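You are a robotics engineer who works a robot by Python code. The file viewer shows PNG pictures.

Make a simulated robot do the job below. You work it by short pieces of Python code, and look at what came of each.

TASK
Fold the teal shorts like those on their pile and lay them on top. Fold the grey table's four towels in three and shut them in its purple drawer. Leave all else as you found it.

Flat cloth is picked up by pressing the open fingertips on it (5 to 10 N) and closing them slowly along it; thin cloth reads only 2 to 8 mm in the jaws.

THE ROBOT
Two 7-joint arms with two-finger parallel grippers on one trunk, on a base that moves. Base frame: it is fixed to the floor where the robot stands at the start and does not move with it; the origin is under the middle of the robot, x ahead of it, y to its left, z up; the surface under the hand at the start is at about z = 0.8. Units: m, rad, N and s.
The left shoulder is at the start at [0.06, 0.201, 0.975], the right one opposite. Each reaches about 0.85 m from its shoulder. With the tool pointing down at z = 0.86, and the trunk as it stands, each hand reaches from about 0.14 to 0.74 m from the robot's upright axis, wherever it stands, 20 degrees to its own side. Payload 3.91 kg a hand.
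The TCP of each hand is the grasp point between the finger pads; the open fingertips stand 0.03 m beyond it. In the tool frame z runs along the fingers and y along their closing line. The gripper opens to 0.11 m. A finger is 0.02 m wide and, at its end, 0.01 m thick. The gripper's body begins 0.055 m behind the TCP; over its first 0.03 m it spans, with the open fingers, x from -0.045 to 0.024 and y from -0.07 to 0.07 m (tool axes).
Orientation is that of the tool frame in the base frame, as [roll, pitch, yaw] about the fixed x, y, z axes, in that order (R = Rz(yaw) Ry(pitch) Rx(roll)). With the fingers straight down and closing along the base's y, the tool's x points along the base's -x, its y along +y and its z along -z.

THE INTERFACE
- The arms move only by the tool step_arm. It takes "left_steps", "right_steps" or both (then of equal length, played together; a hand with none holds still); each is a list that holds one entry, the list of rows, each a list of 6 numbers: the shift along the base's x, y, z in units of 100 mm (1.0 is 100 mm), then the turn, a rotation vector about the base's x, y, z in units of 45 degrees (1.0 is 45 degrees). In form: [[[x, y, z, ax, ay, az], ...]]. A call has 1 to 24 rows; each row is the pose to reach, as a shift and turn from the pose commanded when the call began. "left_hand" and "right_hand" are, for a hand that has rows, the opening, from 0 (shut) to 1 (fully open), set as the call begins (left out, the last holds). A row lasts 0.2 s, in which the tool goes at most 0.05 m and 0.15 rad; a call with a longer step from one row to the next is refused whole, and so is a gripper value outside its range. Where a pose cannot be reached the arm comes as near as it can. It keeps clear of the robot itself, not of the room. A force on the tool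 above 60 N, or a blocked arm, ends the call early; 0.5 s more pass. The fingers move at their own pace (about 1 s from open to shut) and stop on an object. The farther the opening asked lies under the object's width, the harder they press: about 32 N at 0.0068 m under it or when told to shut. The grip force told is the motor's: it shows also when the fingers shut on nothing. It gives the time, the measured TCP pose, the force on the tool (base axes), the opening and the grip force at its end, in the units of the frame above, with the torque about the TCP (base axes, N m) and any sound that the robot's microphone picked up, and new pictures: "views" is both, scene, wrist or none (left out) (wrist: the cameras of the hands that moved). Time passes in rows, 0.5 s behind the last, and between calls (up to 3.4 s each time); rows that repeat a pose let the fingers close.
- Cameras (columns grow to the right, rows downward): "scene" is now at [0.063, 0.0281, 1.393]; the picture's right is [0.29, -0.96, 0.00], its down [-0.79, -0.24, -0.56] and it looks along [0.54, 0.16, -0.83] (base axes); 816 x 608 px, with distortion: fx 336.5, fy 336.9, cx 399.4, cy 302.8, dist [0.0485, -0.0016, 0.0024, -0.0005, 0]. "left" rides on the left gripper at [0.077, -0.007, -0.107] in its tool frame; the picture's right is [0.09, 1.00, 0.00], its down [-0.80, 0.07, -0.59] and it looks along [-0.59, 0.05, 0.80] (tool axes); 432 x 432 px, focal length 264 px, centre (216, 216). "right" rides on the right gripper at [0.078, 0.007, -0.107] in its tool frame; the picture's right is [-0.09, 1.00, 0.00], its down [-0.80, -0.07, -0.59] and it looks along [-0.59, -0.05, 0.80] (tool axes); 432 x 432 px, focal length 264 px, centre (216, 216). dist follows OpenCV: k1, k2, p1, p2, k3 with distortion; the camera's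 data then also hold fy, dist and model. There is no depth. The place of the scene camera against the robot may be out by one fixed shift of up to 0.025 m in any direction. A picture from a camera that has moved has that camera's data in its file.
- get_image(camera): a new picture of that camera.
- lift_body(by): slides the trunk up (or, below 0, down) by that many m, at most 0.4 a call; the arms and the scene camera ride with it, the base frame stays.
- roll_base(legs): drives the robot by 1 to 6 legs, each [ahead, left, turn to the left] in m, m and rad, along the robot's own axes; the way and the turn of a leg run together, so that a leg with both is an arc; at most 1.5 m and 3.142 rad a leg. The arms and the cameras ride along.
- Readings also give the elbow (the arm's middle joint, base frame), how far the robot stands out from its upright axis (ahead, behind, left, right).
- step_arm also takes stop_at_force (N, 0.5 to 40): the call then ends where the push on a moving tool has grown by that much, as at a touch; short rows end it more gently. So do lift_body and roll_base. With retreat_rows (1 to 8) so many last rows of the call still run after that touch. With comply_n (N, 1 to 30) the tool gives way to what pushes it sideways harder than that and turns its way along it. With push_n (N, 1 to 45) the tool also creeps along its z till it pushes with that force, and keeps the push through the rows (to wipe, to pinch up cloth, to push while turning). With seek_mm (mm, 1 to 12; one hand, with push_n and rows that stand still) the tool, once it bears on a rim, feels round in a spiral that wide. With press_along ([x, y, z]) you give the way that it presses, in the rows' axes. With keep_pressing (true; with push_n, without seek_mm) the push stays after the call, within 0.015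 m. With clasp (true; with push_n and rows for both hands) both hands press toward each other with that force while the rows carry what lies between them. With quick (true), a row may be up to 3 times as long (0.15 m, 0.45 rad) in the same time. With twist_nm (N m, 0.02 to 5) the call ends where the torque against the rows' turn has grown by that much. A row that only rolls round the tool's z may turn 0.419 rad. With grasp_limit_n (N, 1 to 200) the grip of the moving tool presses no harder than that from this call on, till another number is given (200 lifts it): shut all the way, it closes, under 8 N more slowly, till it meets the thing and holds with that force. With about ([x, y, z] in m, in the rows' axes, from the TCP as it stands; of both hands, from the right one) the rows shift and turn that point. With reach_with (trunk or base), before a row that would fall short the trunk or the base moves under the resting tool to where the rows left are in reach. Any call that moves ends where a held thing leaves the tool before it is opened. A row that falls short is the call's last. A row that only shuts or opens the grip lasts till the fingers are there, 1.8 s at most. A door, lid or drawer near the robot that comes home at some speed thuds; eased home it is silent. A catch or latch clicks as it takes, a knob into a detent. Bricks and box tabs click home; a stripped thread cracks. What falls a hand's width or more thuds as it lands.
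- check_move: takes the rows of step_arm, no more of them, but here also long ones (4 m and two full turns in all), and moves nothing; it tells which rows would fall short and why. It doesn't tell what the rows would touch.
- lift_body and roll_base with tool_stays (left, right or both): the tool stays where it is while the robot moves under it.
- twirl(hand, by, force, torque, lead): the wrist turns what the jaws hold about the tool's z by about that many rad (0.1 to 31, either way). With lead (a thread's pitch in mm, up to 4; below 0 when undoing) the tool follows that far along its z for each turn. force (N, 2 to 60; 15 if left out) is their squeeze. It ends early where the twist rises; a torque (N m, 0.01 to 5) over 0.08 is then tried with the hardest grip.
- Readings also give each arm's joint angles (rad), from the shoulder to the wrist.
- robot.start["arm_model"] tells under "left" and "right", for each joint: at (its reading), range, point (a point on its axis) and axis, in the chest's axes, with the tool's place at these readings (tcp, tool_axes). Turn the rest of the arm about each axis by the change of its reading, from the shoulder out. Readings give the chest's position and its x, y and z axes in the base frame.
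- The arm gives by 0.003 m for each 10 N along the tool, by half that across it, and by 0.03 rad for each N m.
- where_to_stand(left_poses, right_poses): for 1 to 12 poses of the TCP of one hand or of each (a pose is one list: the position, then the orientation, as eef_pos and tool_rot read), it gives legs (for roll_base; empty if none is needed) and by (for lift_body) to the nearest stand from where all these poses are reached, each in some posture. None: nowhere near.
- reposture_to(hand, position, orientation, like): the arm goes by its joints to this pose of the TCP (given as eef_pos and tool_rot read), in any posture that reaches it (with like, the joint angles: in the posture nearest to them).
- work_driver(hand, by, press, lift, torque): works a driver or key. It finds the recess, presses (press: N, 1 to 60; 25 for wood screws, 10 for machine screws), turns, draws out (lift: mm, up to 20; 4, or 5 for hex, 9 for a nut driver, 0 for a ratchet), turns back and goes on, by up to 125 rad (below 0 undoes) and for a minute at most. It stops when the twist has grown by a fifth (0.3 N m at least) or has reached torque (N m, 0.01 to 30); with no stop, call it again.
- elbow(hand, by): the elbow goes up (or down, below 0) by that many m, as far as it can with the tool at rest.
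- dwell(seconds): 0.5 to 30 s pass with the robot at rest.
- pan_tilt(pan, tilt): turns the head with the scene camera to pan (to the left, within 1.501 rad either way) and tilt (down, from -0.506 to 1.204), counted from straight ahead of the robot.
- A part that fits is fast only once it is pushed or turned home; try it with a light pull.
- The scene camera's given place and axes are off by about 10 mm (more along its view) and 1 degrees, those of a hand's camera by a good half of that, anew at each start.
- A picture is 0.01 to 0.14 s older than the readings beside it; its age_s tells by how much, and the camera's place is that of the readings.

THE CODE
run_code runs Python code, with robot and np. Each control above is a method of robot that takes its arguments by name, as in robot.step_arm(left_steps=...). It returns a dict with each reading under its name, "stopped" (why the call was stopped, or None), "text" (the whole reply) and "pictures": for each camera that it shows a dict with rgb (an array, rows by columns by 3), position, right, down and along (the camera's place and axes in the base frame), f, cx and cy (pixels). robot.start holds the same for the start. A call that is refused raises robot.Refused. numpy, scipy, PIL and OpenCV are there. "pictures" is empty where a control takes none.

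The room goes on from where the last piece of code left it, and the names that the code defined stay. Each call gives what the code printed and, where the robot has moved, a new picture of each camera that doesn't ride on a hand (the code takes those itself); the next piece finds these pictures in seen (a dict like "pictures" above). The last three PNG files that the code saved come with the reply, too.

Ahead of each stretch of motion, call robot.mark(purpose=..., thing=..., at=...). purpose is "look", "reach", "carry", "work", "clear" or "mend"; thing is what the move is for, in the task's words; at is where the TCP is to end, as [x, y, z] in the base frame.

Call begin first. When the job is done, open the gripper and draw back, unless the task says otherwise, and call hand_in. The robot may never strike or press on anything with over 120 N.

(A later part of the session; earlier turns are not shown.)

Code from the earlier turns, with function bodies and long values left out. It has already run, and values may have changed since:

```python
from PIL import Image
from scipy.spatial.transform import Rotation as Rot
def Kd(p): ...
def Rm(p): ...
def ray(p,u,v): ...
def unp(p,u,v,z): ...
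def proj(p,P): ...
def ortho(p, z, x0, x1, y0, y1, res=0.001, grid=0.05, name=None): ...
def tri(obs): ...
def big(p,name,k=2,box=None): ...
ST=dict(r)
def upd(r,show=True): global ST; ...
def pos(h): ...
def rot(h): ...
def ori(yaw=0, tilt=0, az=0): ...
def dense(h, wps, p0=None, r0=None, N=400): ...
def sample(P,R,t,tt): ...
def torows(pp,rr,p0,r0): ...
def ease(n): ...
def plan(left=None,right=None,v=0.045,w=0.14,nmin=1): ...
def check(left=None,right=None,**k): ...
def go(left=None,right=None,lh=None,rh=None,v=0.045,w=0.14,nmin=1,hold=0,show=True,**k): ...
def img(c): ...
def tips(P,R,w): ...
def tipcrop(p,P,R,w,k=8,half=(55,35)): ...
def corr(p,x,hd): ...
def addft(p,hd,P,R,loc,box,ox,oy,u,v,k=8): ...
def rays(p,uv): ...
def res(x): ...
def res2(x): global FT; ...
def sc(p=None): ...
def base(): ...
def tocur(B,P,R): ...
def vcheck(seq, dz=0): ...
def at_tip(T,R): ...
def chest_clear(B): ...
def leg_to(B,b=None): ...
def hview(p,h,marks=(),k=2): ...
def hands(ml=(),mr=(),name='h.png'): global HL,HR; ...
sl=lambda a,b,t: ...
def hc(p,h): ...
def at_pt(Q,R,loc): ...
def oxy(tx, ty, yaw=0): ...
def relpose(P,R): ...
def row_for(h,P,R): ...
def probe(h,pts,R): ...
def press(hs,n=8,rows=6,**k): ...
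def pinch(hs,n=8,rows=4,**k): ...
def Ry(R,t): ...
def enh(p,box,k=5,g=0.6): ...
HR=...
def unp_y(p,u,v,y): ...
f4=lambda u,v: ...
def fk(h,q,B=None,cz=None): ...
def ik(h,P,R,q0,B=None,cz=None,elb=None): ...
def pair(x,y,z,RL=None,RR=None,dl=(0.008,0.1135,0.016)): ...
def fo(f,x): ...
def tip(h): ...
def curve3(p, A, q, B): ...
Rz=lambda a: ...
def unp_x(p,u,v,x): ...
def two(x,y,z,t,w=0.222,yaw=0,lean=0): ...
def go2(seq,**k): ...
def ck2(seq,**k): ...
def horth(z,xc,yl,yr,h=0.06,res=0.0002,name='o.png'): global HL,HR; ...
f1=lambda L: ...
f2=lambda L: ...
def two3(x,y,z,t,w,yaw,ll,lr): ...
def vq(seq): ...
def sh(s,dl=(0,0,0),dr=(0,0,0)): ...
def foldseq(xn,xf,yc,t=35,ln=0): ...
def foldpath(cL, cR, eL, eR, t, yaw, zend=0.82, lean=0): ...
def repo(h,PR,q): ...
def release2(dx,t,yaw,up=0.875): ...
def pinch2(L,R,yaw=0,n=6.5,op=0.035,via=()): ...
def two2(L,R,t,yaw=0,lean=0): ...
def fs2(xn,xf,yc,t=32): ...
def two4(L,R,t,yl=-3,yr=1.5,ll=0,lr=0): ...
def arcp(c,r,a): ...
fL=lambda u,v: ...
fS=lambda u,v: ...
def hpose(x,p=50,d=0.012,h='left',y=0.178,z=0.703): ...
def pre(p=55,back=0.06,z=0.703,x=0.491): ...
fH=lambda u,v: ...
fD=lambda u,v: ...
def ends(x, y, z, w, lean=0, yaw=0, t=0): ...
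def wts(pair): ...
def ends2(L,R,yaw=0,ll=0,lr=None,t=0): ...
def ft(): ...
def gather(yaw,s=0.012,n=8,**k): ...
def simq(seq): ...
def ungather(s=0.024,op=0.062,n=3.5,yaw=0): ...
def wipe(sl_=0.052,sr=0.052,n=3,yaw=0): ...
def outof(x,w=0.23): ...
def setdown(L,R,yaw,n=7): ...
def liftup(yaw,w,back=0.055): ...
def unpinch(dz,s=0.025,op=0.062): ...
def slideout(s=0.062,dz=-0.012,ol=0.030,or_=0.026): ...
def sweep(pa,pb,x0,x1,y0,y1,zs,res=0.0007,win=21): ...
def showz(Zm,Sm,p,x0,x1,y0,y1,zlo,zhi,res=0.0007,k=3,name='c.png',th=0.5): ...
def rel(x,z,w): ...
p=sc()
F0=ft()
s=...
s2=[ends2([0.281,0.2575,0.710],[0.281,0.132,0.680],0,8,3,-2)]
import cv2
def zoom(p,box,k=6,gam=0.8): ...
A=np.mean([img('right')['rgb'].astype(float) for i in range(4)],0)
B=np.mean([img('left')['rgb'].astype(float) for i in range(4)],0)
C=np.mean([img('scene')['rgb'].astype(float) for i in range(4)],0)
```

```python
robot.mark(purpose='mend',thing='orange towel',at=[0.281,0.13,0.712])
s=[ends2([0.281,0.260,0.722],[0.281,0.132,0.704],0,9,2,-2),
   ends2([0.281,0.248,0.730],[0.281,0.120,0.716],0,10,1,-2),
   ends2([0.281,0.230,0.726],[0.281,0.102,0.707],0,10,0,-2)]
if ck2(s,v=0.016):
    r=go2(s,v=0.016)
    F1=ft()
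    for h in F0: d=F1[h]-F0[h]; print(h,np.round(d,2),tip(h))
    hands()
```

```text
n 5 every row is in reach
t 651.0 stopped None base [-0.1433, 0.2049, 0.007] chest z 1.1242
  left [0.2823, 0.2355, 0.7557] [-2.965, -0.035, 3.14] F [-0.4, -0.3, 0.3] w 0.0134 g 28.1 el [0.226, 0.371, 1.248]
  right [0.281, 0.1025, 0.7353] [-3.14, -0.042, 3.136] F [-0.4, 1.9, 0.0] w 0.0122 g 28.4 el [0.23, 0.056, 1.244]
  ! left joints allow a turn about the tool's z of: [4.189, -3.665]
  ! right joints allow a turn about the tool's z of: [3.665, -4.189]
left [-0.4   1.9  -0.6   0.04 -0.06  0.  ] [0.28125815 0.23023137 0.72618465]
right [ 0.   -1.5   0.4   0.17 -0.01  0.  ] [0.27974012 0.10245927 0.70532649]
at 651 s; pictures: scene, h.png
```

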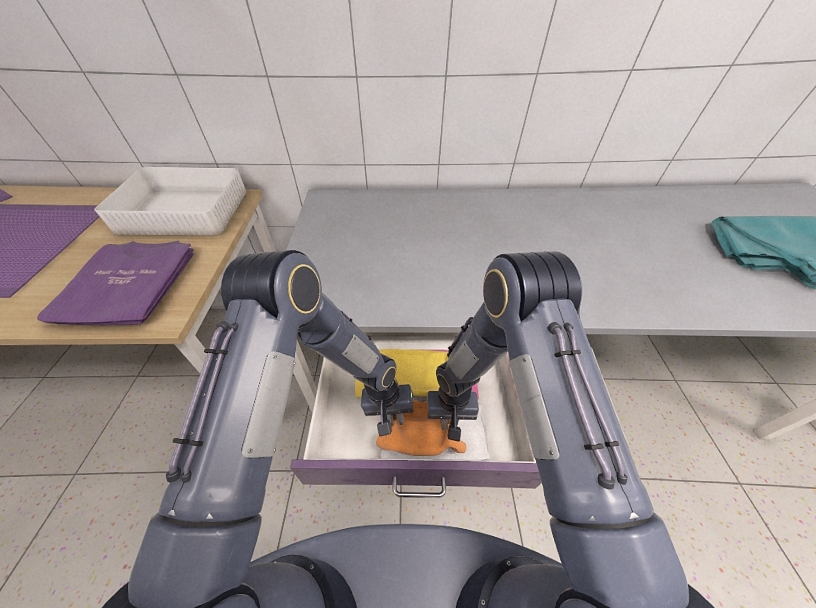

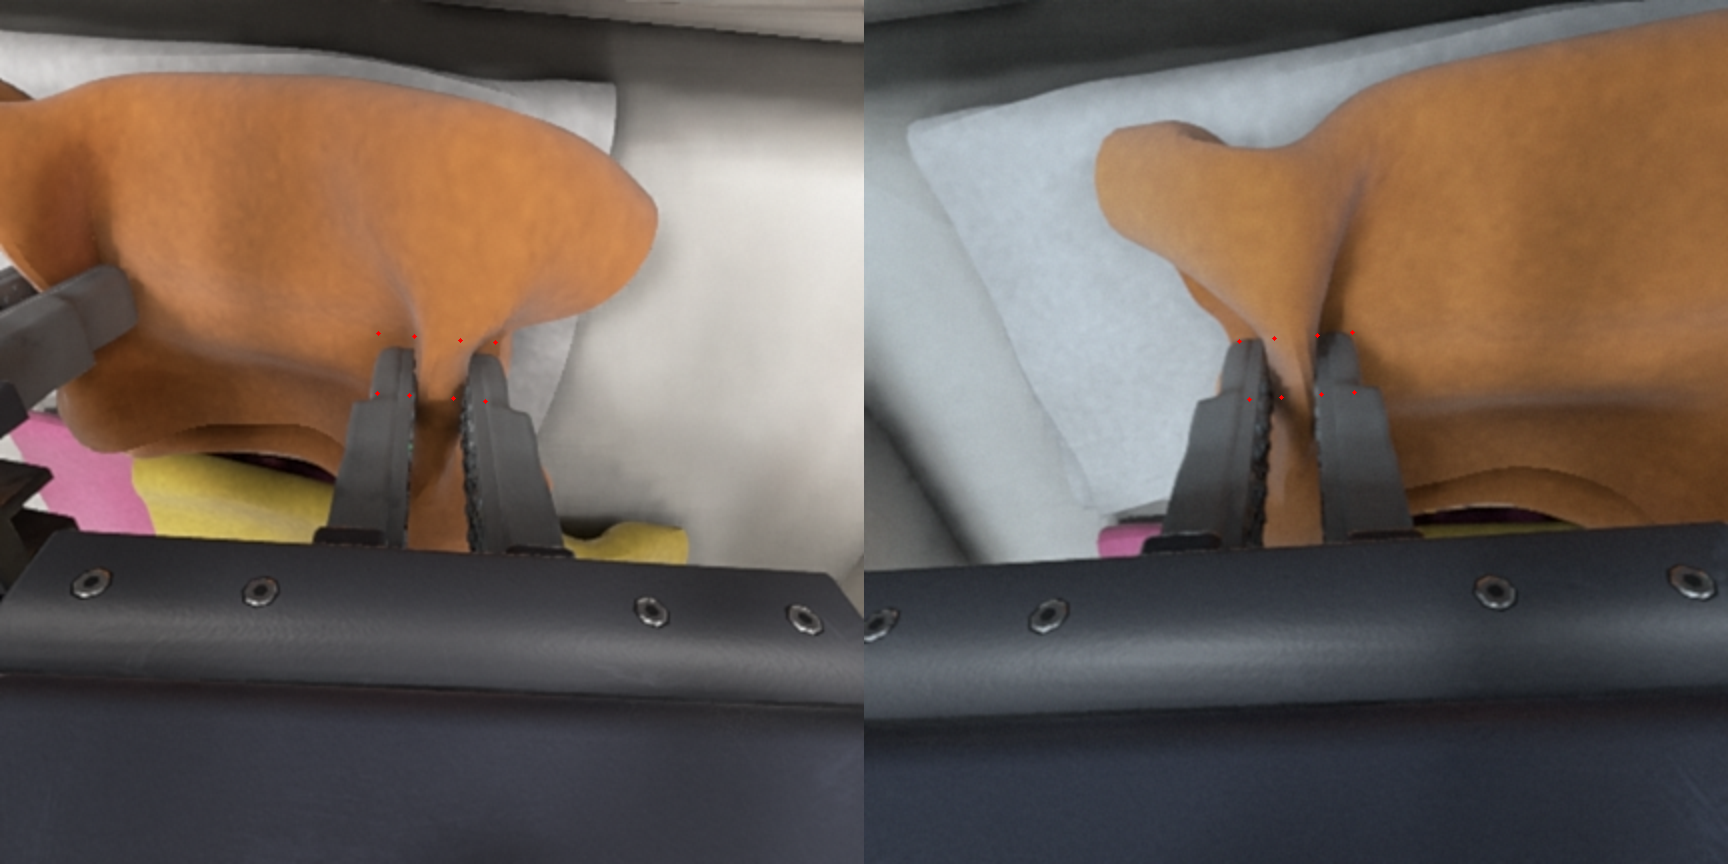

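```python
robot.mark(purpose='carry',thing='orange towel',at=[0.281,0.132,0.712])
s=[ends2([0.280,0.233,0.720],[0.280,0.105,0.697],0,10,0,-2),
   ends2([0.280,0.246,0.715],[0.280,0.118,0.690],0,9,1,-2),
   ends2([0.280,0.258,0.712],[0.280,0.130,0.685],0,8,2,-2),
   ends2([0.280,0.260,0.710],[0.280,0.133,0.681],0,8,2.5,-2)]
if ck2(s,v=0.009):
    r=go2(s,v=0.009)
    F1=ft()
    for h in F0: d=F1[h]-F0[h]; print(h,np.round(d,2),tip(h))
    hands()
    Image.fromarray(zoom(HR,(90,30,270,280),4)).save('a.png')
```

```text
n 6 every row is in reach
t 652.5 stopped None base [-0.1433, 0.2049, 0.007] chest z 1.1242
  left [0.2814, 0.2642, 0.7402] [-2.995, -0.038, 3.138] F [0.2, -1.7, 0.2] w 0.0134 g 28.6 el [0.23, 0.38, 1.239]
  right [0.2815, 0.1317, 0.7127] [3.112, -0.037, -3.14] F [0.0, 0.9, 6.2] w 0.0118 g 27.8 el [0.234, 0.072, 1.222]
  ! left joints allow a turn about the tool's z of: [4.189, -3.665]
  ! right joints allow a turn about the tool's z of: [3.665, -4.189]
left [ 0.2   0.5  -0.7  -0.03 -0.01  0.02] [0.28025676 0.25982203 0.71054319]
right [ 0.4  -2.5   6.6   0.    0.01 -0.02] [0.28038933 0.13258588 0.68273366]
at 653 s; pictures: scene, h.png, a.png
```

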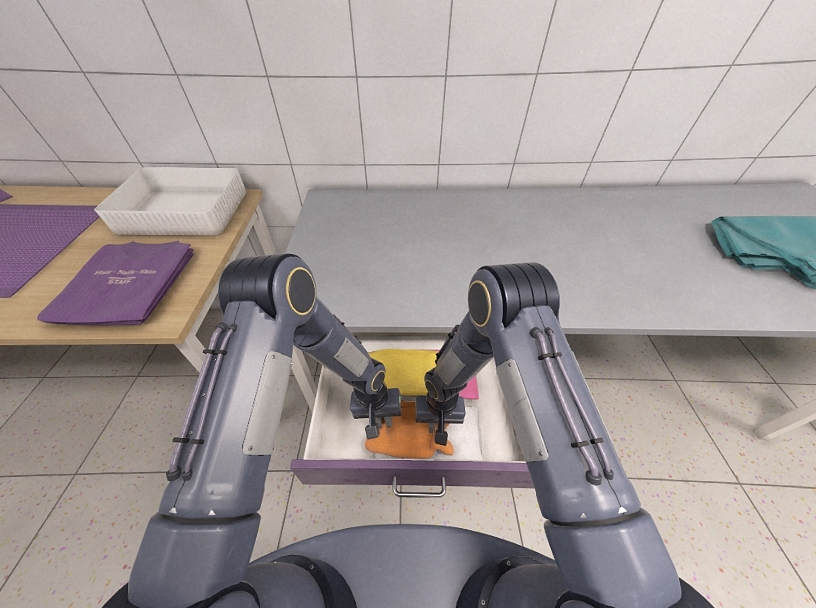

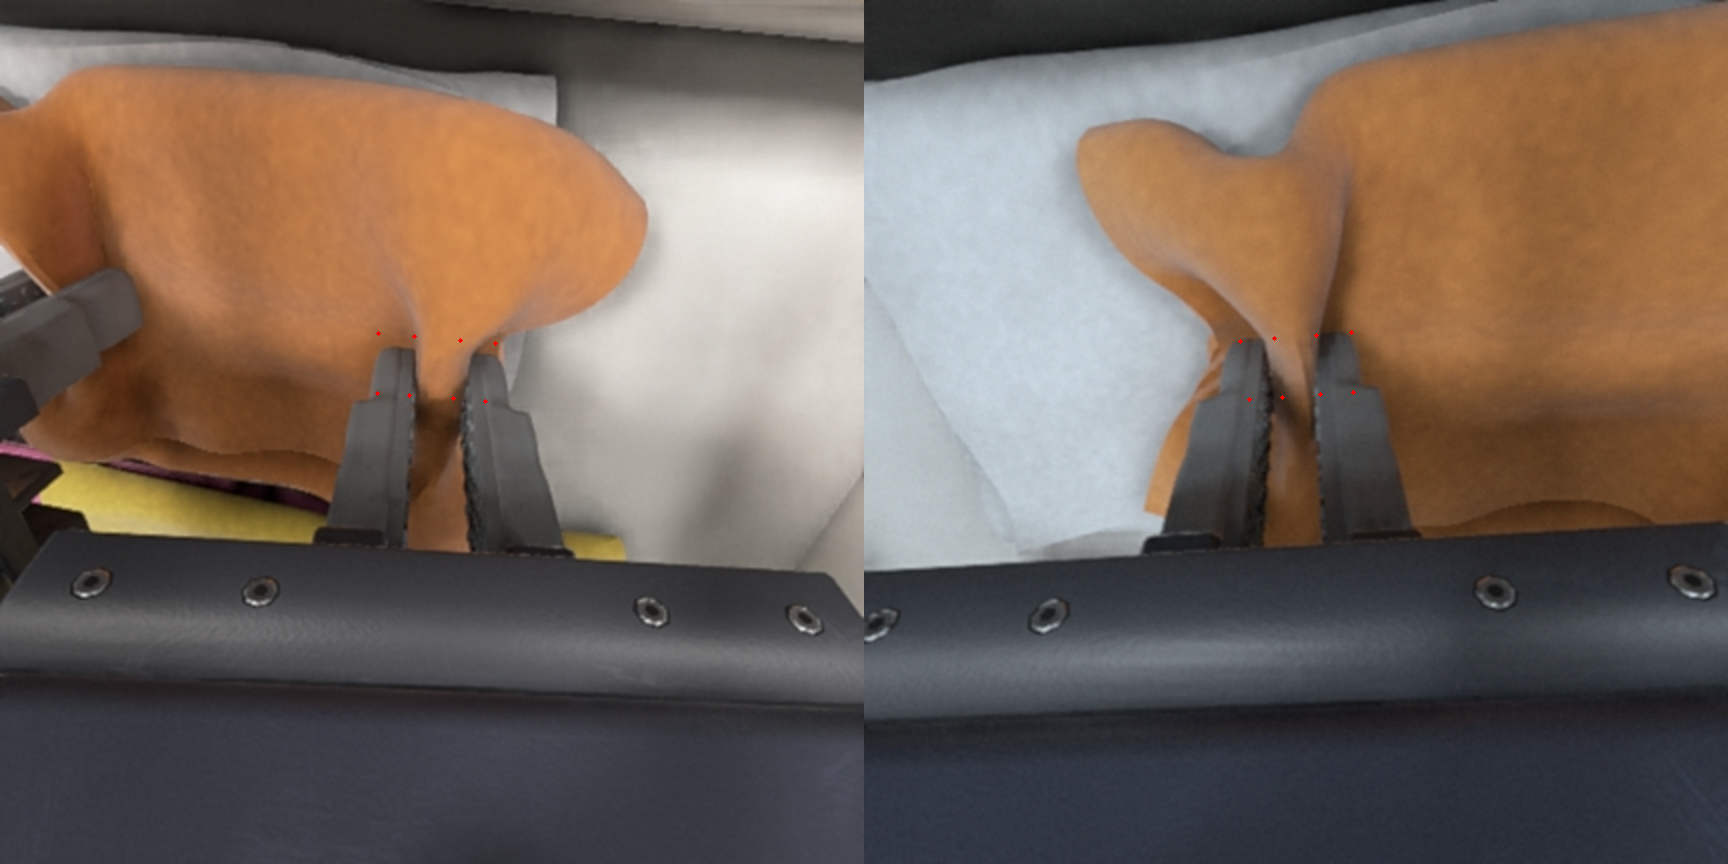

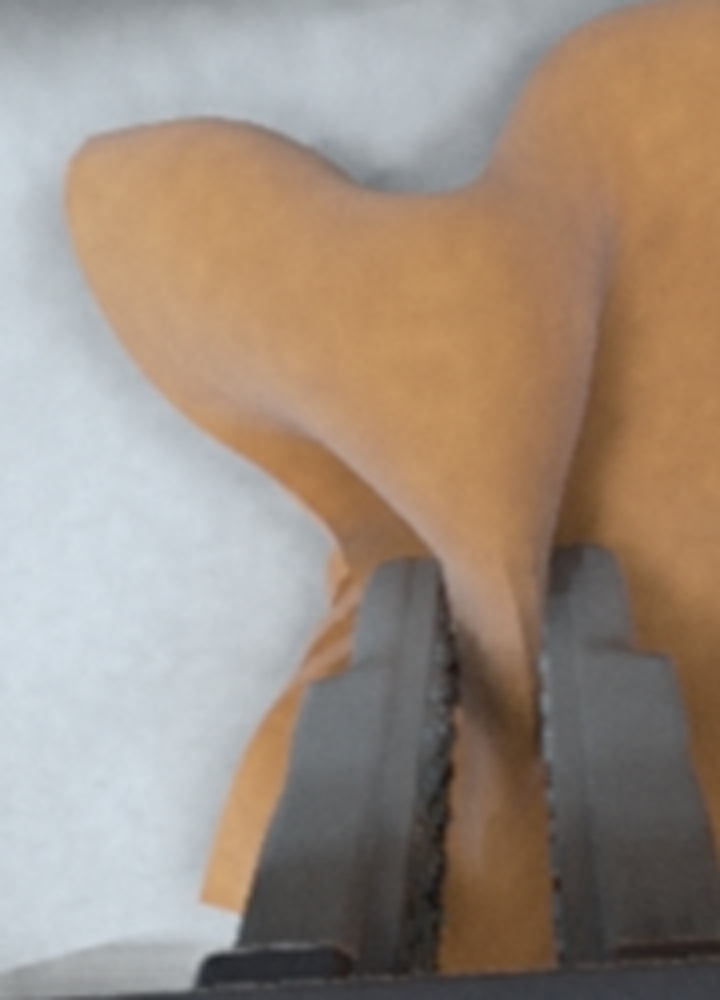

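```python
fr=[0.5,1,1,1,1,1]; fl=[0.14,0.33,0.54,0.75,0.91,1]
r=upd(robot.step_arm(right_steps=[[[0,0.155*f,0.005*f,2/45*f,0,0] for f in fr]],left_steps=[[[0,0.44*f,0,0,0,0] for f in fl]],right_hand=0.045/0.11))
F1=ft()
for h in F0: d=F1[h]-F0[h]; print(h,np.round(d,2),tip(h))
hands()
p=sc(); Image.fromarray(ortho(p,0.68,0.15,0.45,-0.10,0.46,0.0005,0.05)).save('o.png')
```

```text
t 654.1 stopped None base [-0.1433, 0.2049, 0.007] chest z 1.1242
  left [0.2816, 0.3087, 0.7401] [-3.0, -0.039, 3.138] F [0.3, -1.7, 0.4] w 0.0134 g 28.0 el [0.23, 0.415, 1.241]
  right [0.2814, 0.1477, 0.7123] [3.065, -0.037, -3.136] F [-0.3, 1.7, 3.7] w 0.0451 g 0.8 el [0.236, 0.066, 1.219]
  ! left joints allow a turn about the tool's z of: [4.189, -3.84]
  ! right joints allow a turn about the tool's z of: [3.665, -4.189]
left [ 0.3   0.5  -0.5  -0.03  0.02 -0.02] [0.2804268  0.30447059 0.71042281]
right [ 0.1  -1.7   4.1   0.06 -0.02  0.  ] [0.28028069 0.14998931 0.68240843]
at 654 s; pictures: scene, h.png, o.png
```

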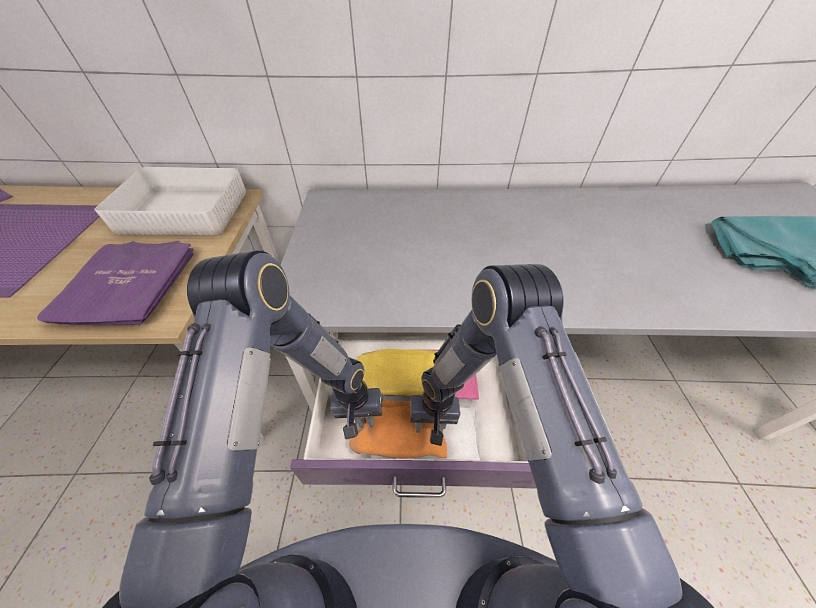

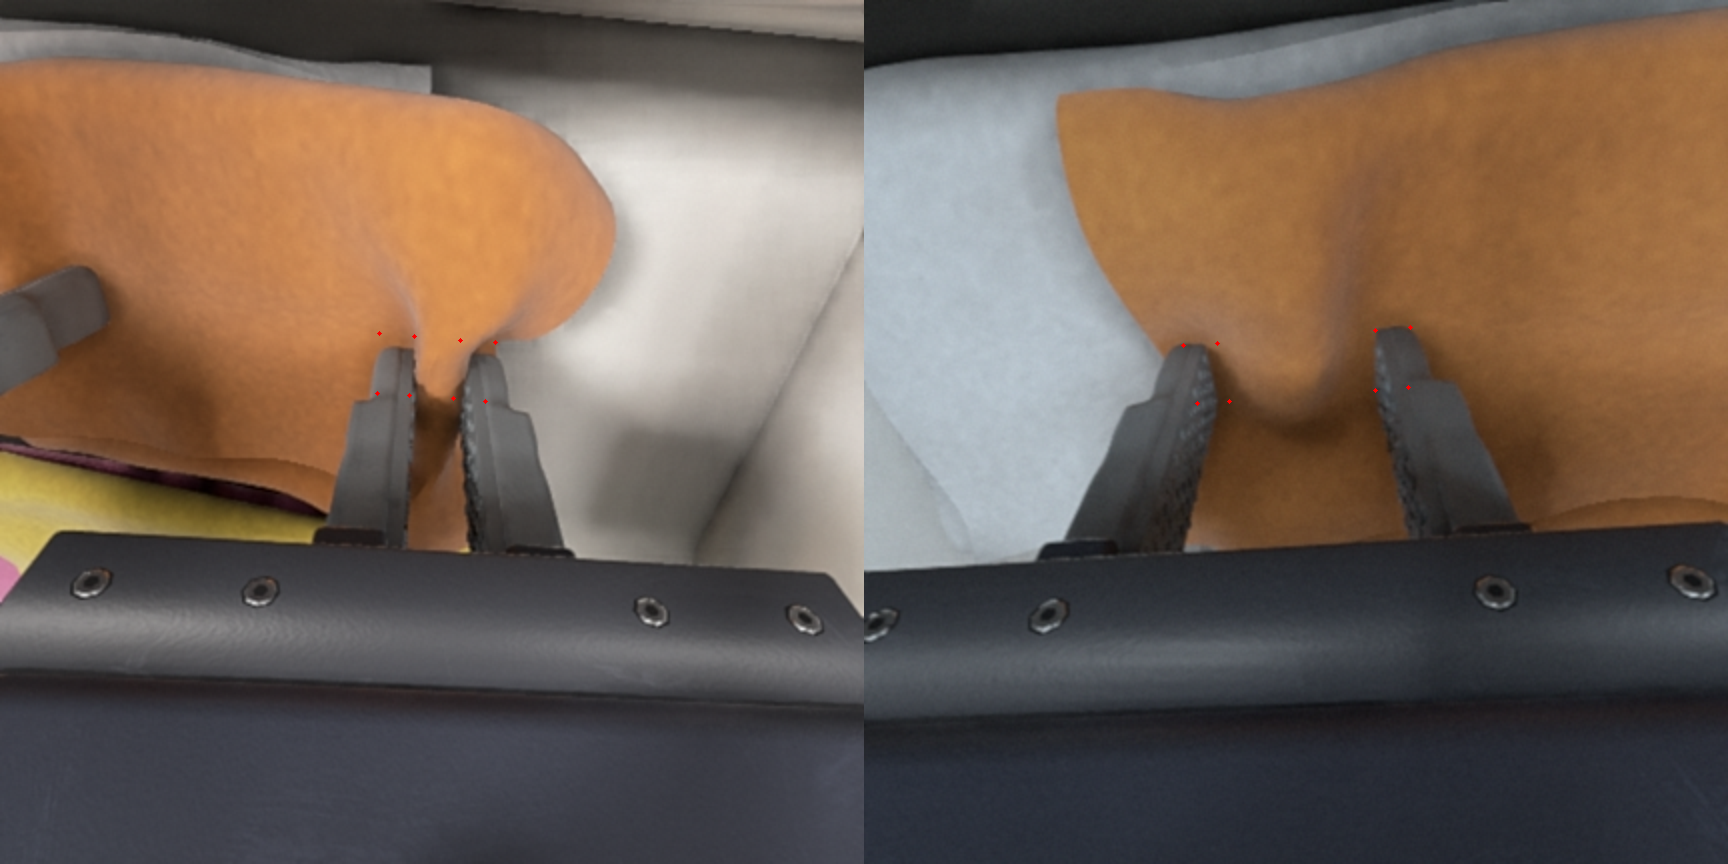

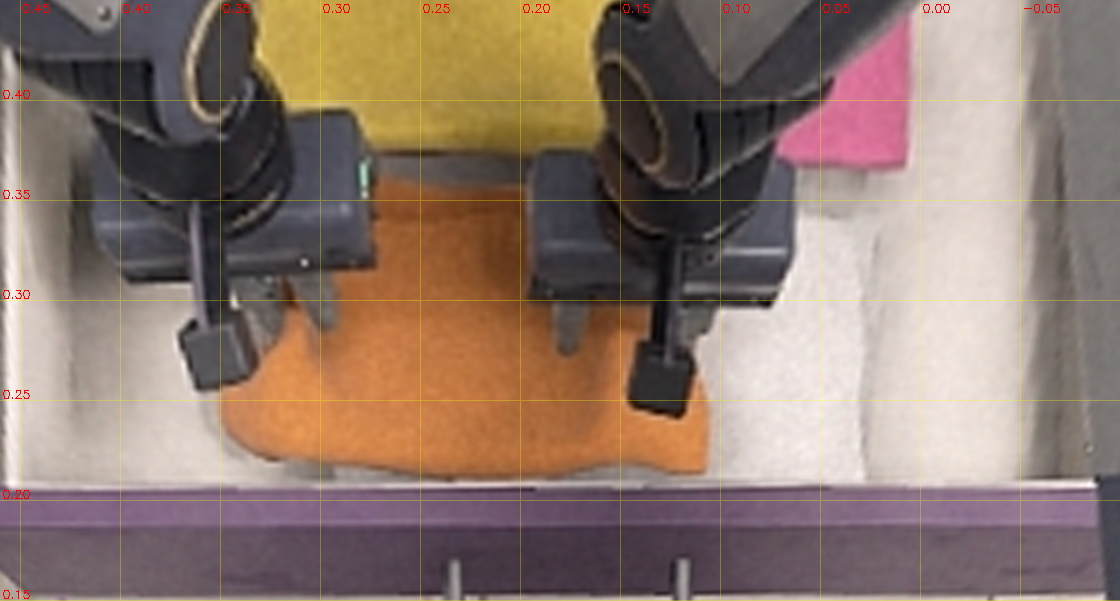

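```python
robot.mark(purpose='carry',thing='orange towel',at=[0.281,0.326,0.701])
s=[ends2([0.280,0.302,0.722],[0.280,0.148,0.700],0,6,4,-2),
   ends2([0.280,0.306,0.742],[0.280,0.143,0.715],0,1,3,-2),
   ends2([0.280,0.322,0.746],[0.280,0.138,0.724],0,-4,2,-2),
   ends2([0.280,0.334,0.722],[0.280,0.135,0.728],0,-6,2,-2)]
if ck2(s,v=0.014):
    r=go2(s,v=0.014)
    F1=ft()
    for h in F0: d=F1[h]-F0[h]; print(h,np.round(d,2),tip(h))
    hands()
    p=sc(); Image.fromarray(ortho(p,0.68,0.15,0.45,-0.10,0.46,0.0005,0.05)).save('o.png')
```

```text
n 8 every row is in reach
t 656.2 stopped None base [-0.1433, 0.2049, 0.007] chest z 1.1244
  left [0.2814, 0.3302, 0.7517] [3.032, -0.033, -3.14] F [-0.3, 0.6, 0.7] w 0.0131 g 27.4 el [0.216, 0.34, 1.259]
  right [0.2807, 0.1327, 0.757] [3.108, -0.031, 3.138] F [-0.5, 0.6, -0.3] w 0.0448 g 0.0 el [0.221, 0.064, 1.262]
  ! left joints allow a turn about the tool's z of: [4.189, -3.665]
  ! right joints allow a turn about the tool's z of: [3.665, -4.189]
left [-0.3   2.8  -0.2  -0.11 -0.01 -0.03] [0.28041089 0.33347963 0.72189621]
right [-0.1  -2.8   0.1   0.01 -0.03  0.  ] [0.2797743  0.13371092 0.72703133]
at 656 s; pictures: scene, h.png, o.png
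```

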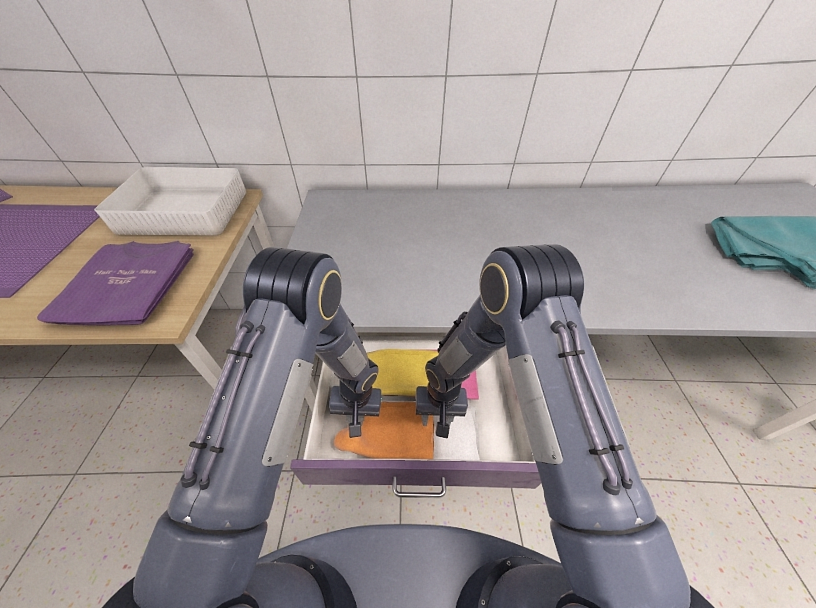

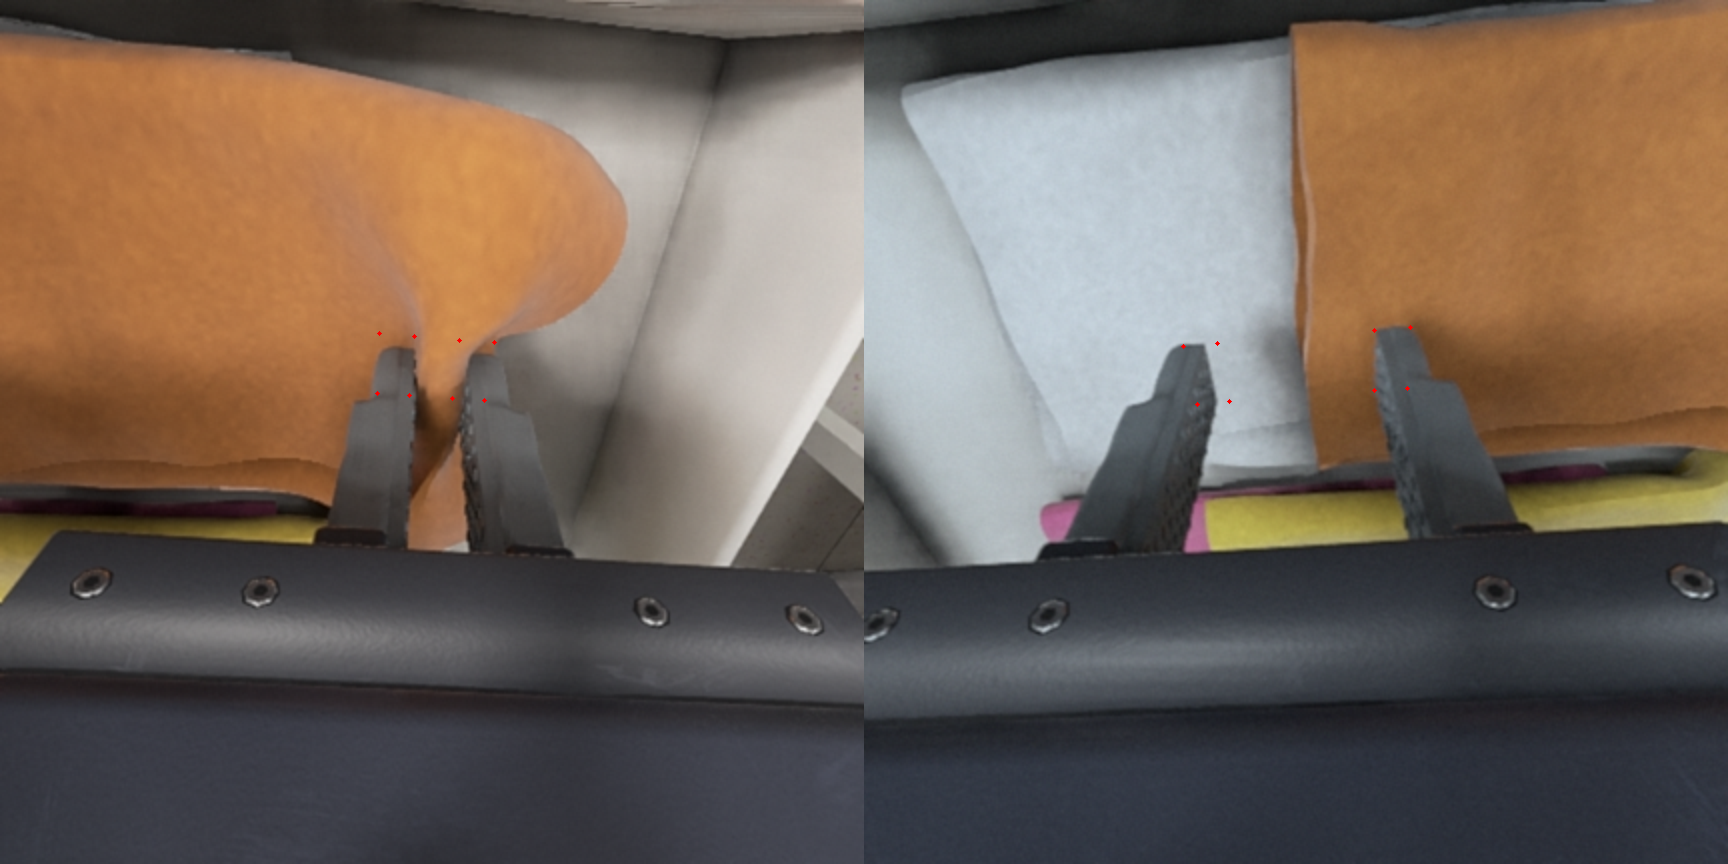

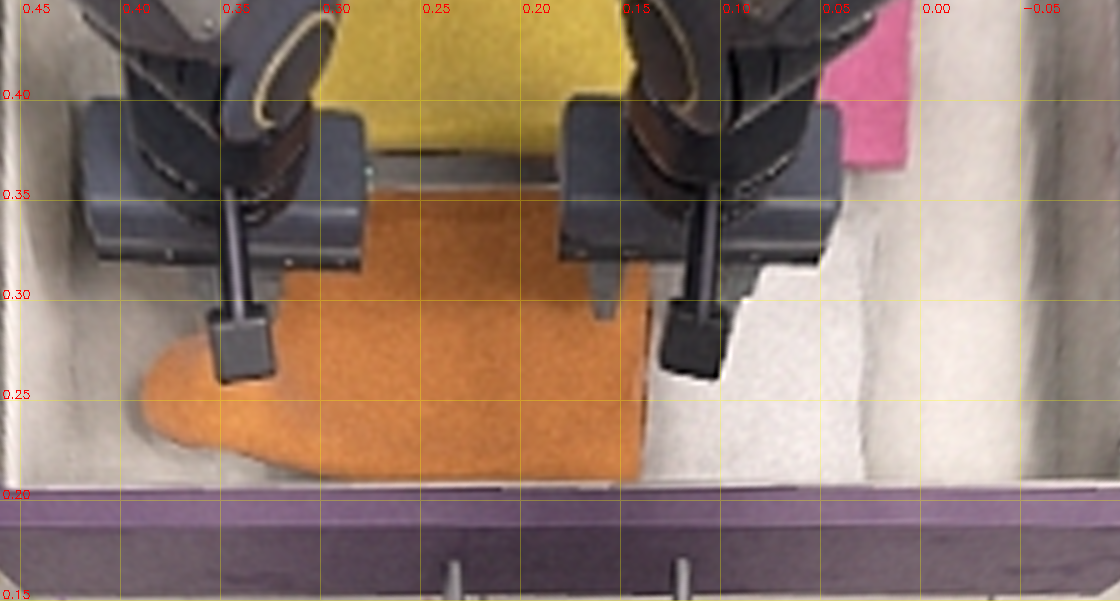

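```python
F0=ft()
L=[ends2([0.280,y,z],[0.28,0.13,0.73],0,l,2,-2)[0] for y,z,l in [(0.341,0.702,-7),(0.337,0.687,-6),(0.329,0.677,-3),(0.325,0.6698,0)]]
r=go(L,None,v=0.010)
F1=ft()
for h in F0: d=F1[h]-F0[h]; print(h,np.round(d,2),tip(h))
hands()
p=sc(); Image.fromarray(ortho(p,0.675,0.15,0.45,-0.10,0.46,0.0005,0.05)).save('o.png')
```

```text
t 658.4 stopped None base [-0.1433, 0.2049, 0.007] chest z 1.1245
  left [0.2805, 0.3257, 0.7019] [3.136, -0.033, -3.142] F [-0.2, 2.3, 6.2] w 0.0131 g 27.1 el [0.237, 0.365, 1.213]
  right [0.2806, 0.133, 0.7569] [3.108, -0.031, 3.138] F [-0.3, 0.5, -0.3] w 0.0448 g 0.0 el [0.221, 0.064, 1.262]
  ! left joints allow a turn about the tool's z of: [4.189, -3.84]
left [0.1  1.7  5.5  0.26 0.02 0.  ] [0.27951026 0.32586818 0.6719168 ]
right [ 0.2  -0.1   0.    0.02  0.03  0.  ] [0.2796743  0.13401092 0.72693133]
at 658 s; pictures: scene, h.png, o.png
```

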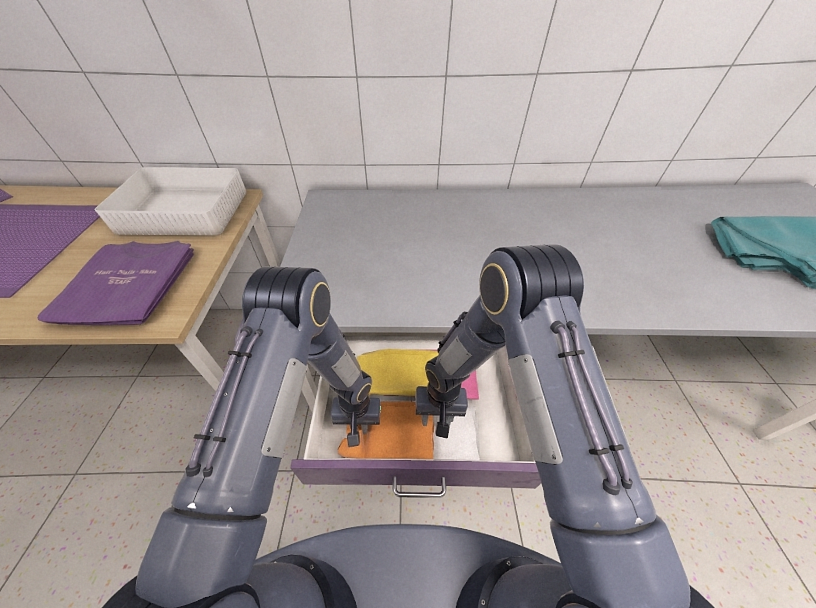

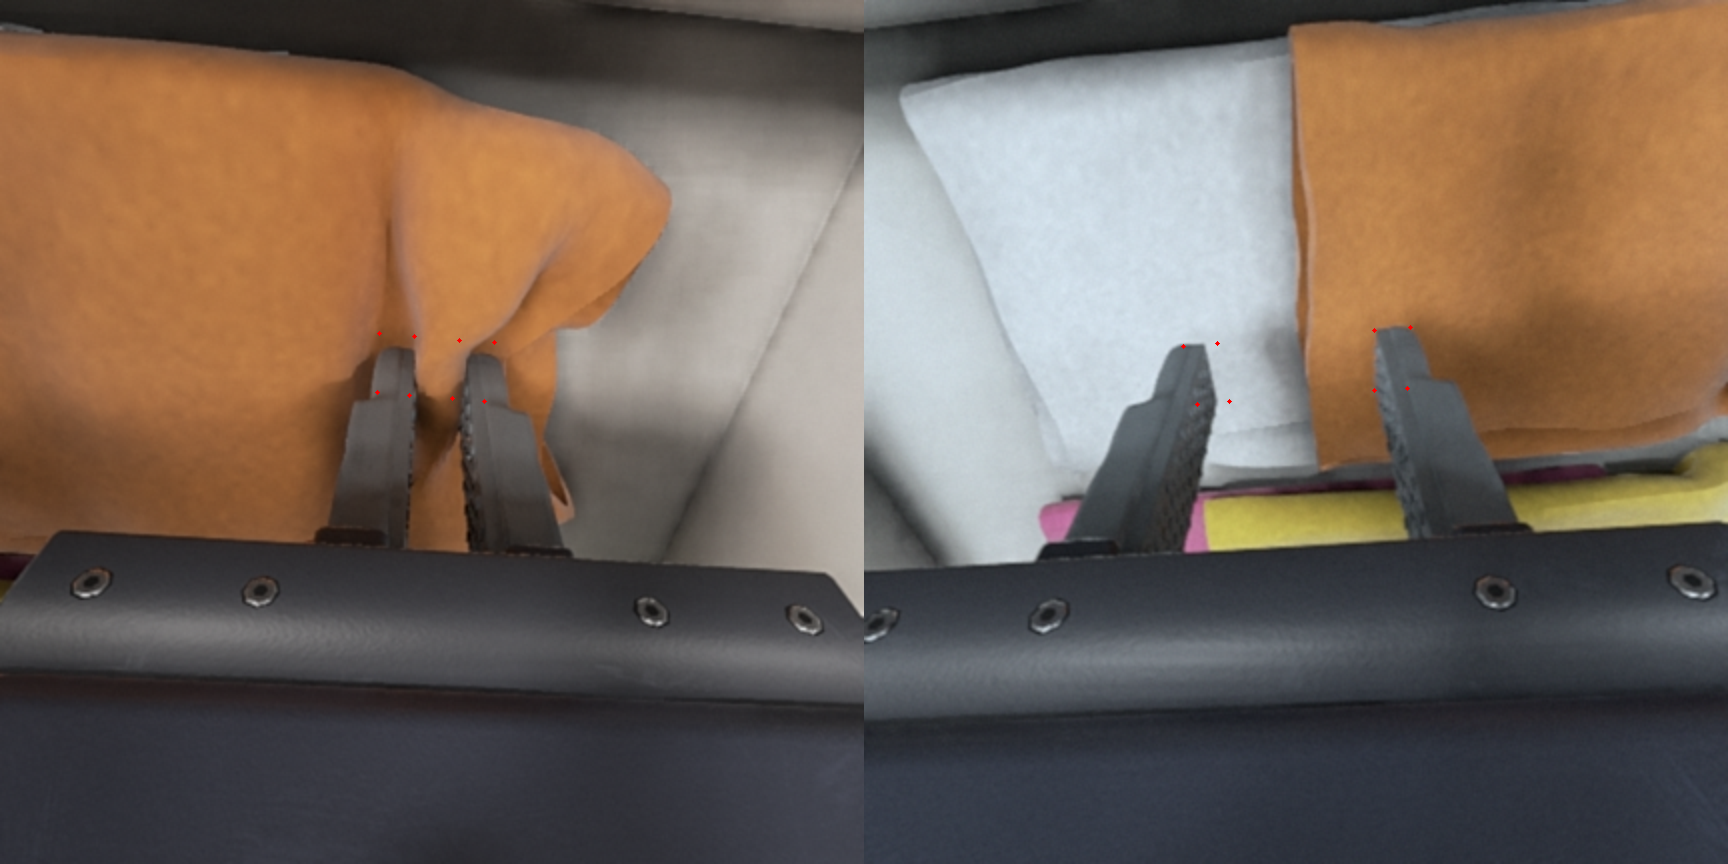

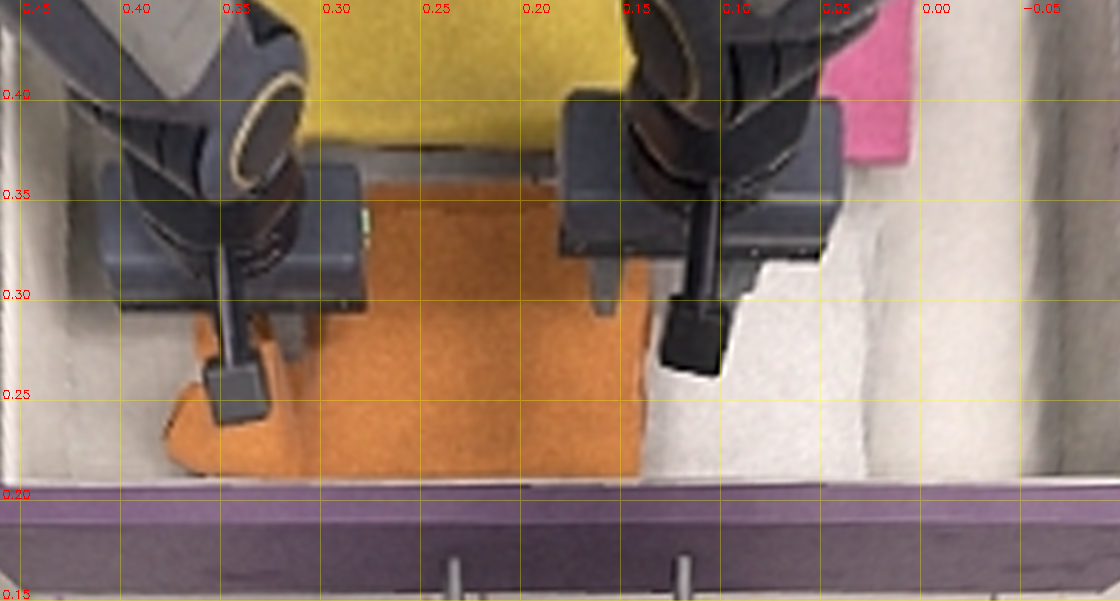

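```python
fr=[0.15,0.42,0.7,0.9,1]
r=upd(robot.step_arm(left_steps=[[[0,0.33*f,-0.004*f,0,0,0] for f in fr]],left_hand=0.06/0.11))
F1=ft()
for h in F0: d=F1[h]-F0[h]; print(h,np.round(d,2),tip(h))
hands()
p=sc(); Image.fromarray(ortho(p,0.675,0.15,0.45,-0.10,0.46,0.0005,0.05)).save('o.png')
```

```text
t 659.7 stopped None base [-0.1433, 0.2049, 0.007] chest z 1.1245
  left [0.2812, 0.3574, 0.7009] [-3.138, -0.031, 3.142] F [0.1, -1.1, 4.4] w 0.0595 g 0.1 el [0.239, 0.3951, 1.213]
  right [0.2806, 0.1328, 0.757] [3.108, -0.031, 3.138] F [-0.4, 0.6, -0.4] w 0.0448 g 0.1 el [0.221, 0.064, 1.262]
  ! left joints allow a turn about the tool's z of: [4.189, -3.84]
left [ 0.4  -1.7   3.7   0.14  0.07 -0.02] [0.2802702  0.35729184 0.67091461]
right [ 0.1   0.   -0.1   0.    0.01  0.  ] [0.2796743  0.13381092 0.72703133]
at 660 s; pictures: scene, h.png, o.png
```

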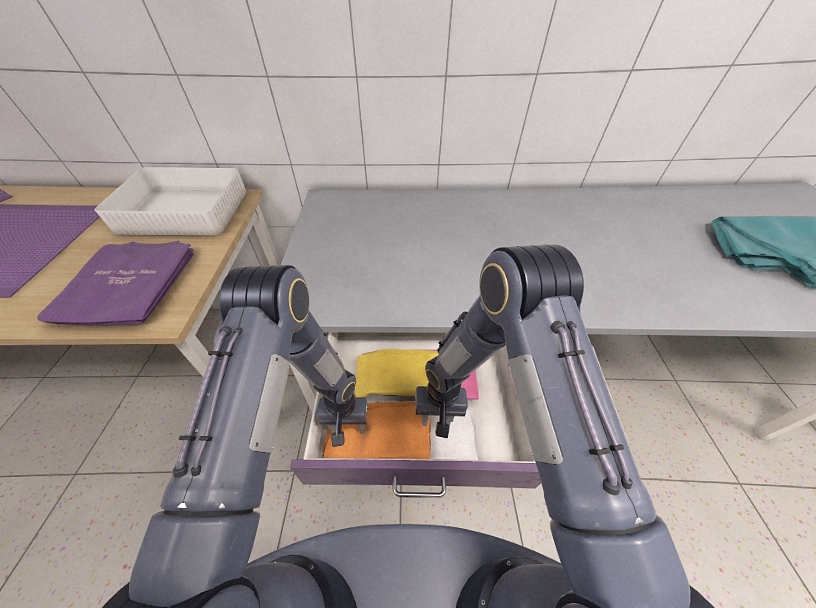

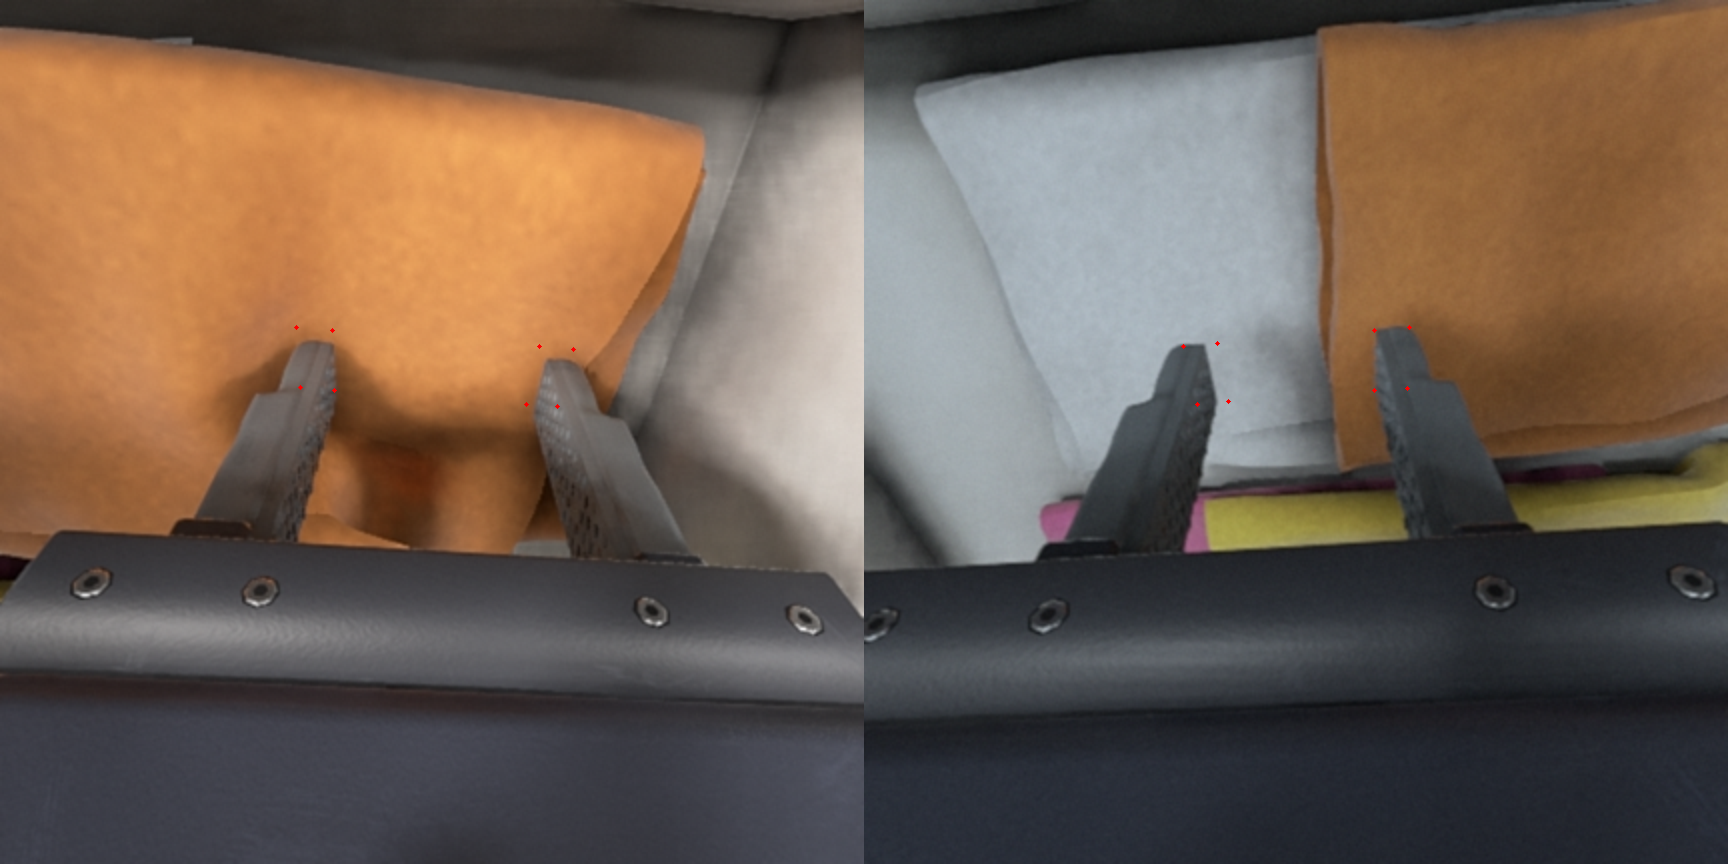

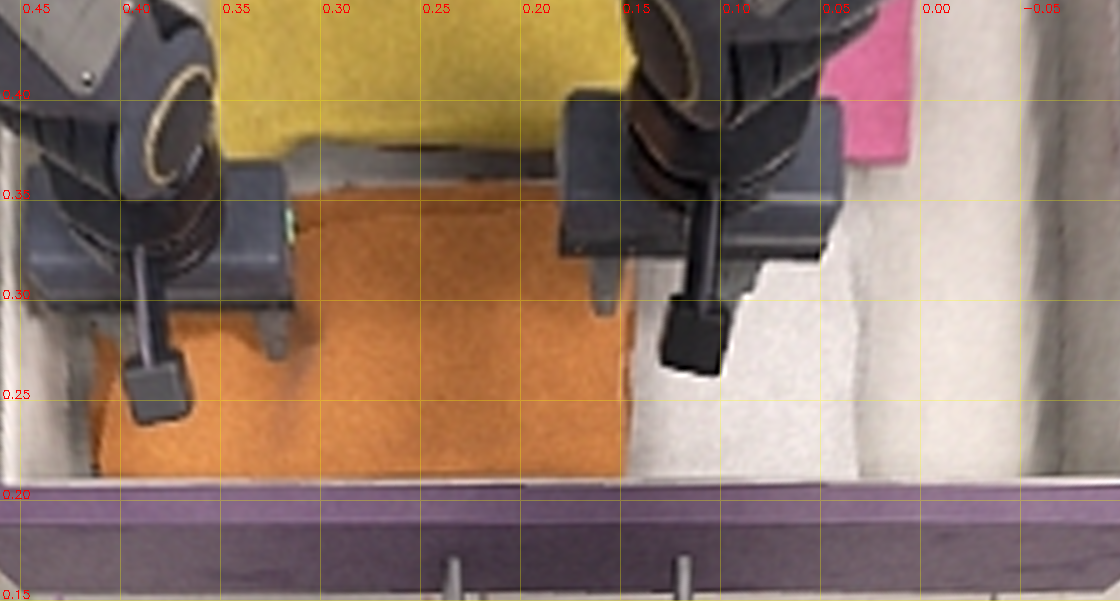

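```python
def pp(x,y,z,t,ty=0,yaw=0): return at_tip(np.array([x,y,z]),Rz(yaw)*oxy(t,ty,0))
def sim1(h,seq,n=4):
    q=np.array(ST[h+'_joint angles']); P0,R0=pos(h),rot(h)
    from scipy.spatial.transform import Slerp
    for P,R in seq:
        sl=Slerp([0,1],Rot.concatenate([R0,R])); mx=0
        for f in np.linspace(0,1,n+1)[1:]:
            q2,e,el=ik(h,P0+(P-P0)*f,sl(f),q); mx=max(mx,abs(q2-q).max()); q=q2
        print(np.round(P,3),np.round(q,2),round(e,4),np.round(el,2),'dq',round(mx*n,2)); P0,R0=P,R
print(robot.start['arm_model']['right']['range'])
SR=[pp(0.28,0.135,0.80,-2,2),pp(0.21,0.15,0.815,-3,4),pp(0.145,0.17,0.805,-3,5),pp(0.135,0.175,0.745,0,5),pp(0.2,0.178,0.745,6,4),pp(0.33,0.178,0.745,16,2),pp(0.47,0.178,0.745,25,0),pp(0.515,0.178,0.745,25,0)]
sim1('right',SR)
print(check(None,SR))
```

```text
[[-2.25147, 2.25147], [-1.46608, 2.05949], [-2.56563, 2.56563], [0.03491, 2.6529], [-2.86234, 2.86234], [-2.00713, 2.00713], [-3.00197, 3.00197]]
[0.281 0.134 0.83 ] [-0.35  1.04 -0.18  1.82 -0.35  0.43  0.6 ] 0.0 [0.19 0.04 1.32] dq 0.2
[0.212 0.148 0.845] [-0.45  0.97 -0.18  2.05 -0.33  0.29  0.68] 0.0 [0.17 0.06 1.35] dq 0.24
[0.147 0.167 0.835] [-0.61  1.02 -0.21  2.21 -0.28  0.09  0.79] 0.0 [0.15 0.1  1.35] dq 0.2
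[0.135 0.172 0.775] [-0.68  1.27 -0.27  2.18 -0.23 -0.15  0.82] 0.0 [0.17 0.16 1.29] dq 0.26
[0.197 0.176 0.775] [-0.69  1.27 -0.34  2.06 -0.24 -0.11  0.8 ] 0.0 [0.17 0.16 1.29] dq 0.13
[0.322 0.177 0.774] [-0.63  1.32 -0.43  1.76 -0.27 -0.    0.77] 0.0 [0.18 0.16 1.27] dq 0.32
[0.457 0.178 0.772] [-0.51  1.44 -0.46  1.33 -0.3   0.15  0.73] 0.0 [0.21 0.15 1.22] dq 0.49
[0.502 0.178 0.772] [-0.41  1.48 -0.39  1.11 -0.32  0.29  0.66] 0.0 [0.23 0.12 1.2 ] dq 0.23
n 19 right hand would fall short: row 8 (row 8: the arm would meet the robot's body; short by 0.04 m and 0.035 rad; another posture of the arm reaches the last pose; with reach_with the robot looks for a place from which the rows are in reach)
{'stopped': None, 'text': "right hand would fall short: row 8 (row 8: the arm would meet the robot's body; short by 0.04 m and 0.035 rad; another posture of the arm reaches the last pose; with reach_with the robot looks for a place from which the rows are in reach)", 'right hand would fall short': "row 8 (row 8: the arm would meet the robot's body; short by 0.04 m and 0.035 rad; another posture of the arm reaches the last pose; with reach_with the robot looks for a place from which the rows are in reach)", 'pictures': {}}
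at 660 s; pictures: scene
```

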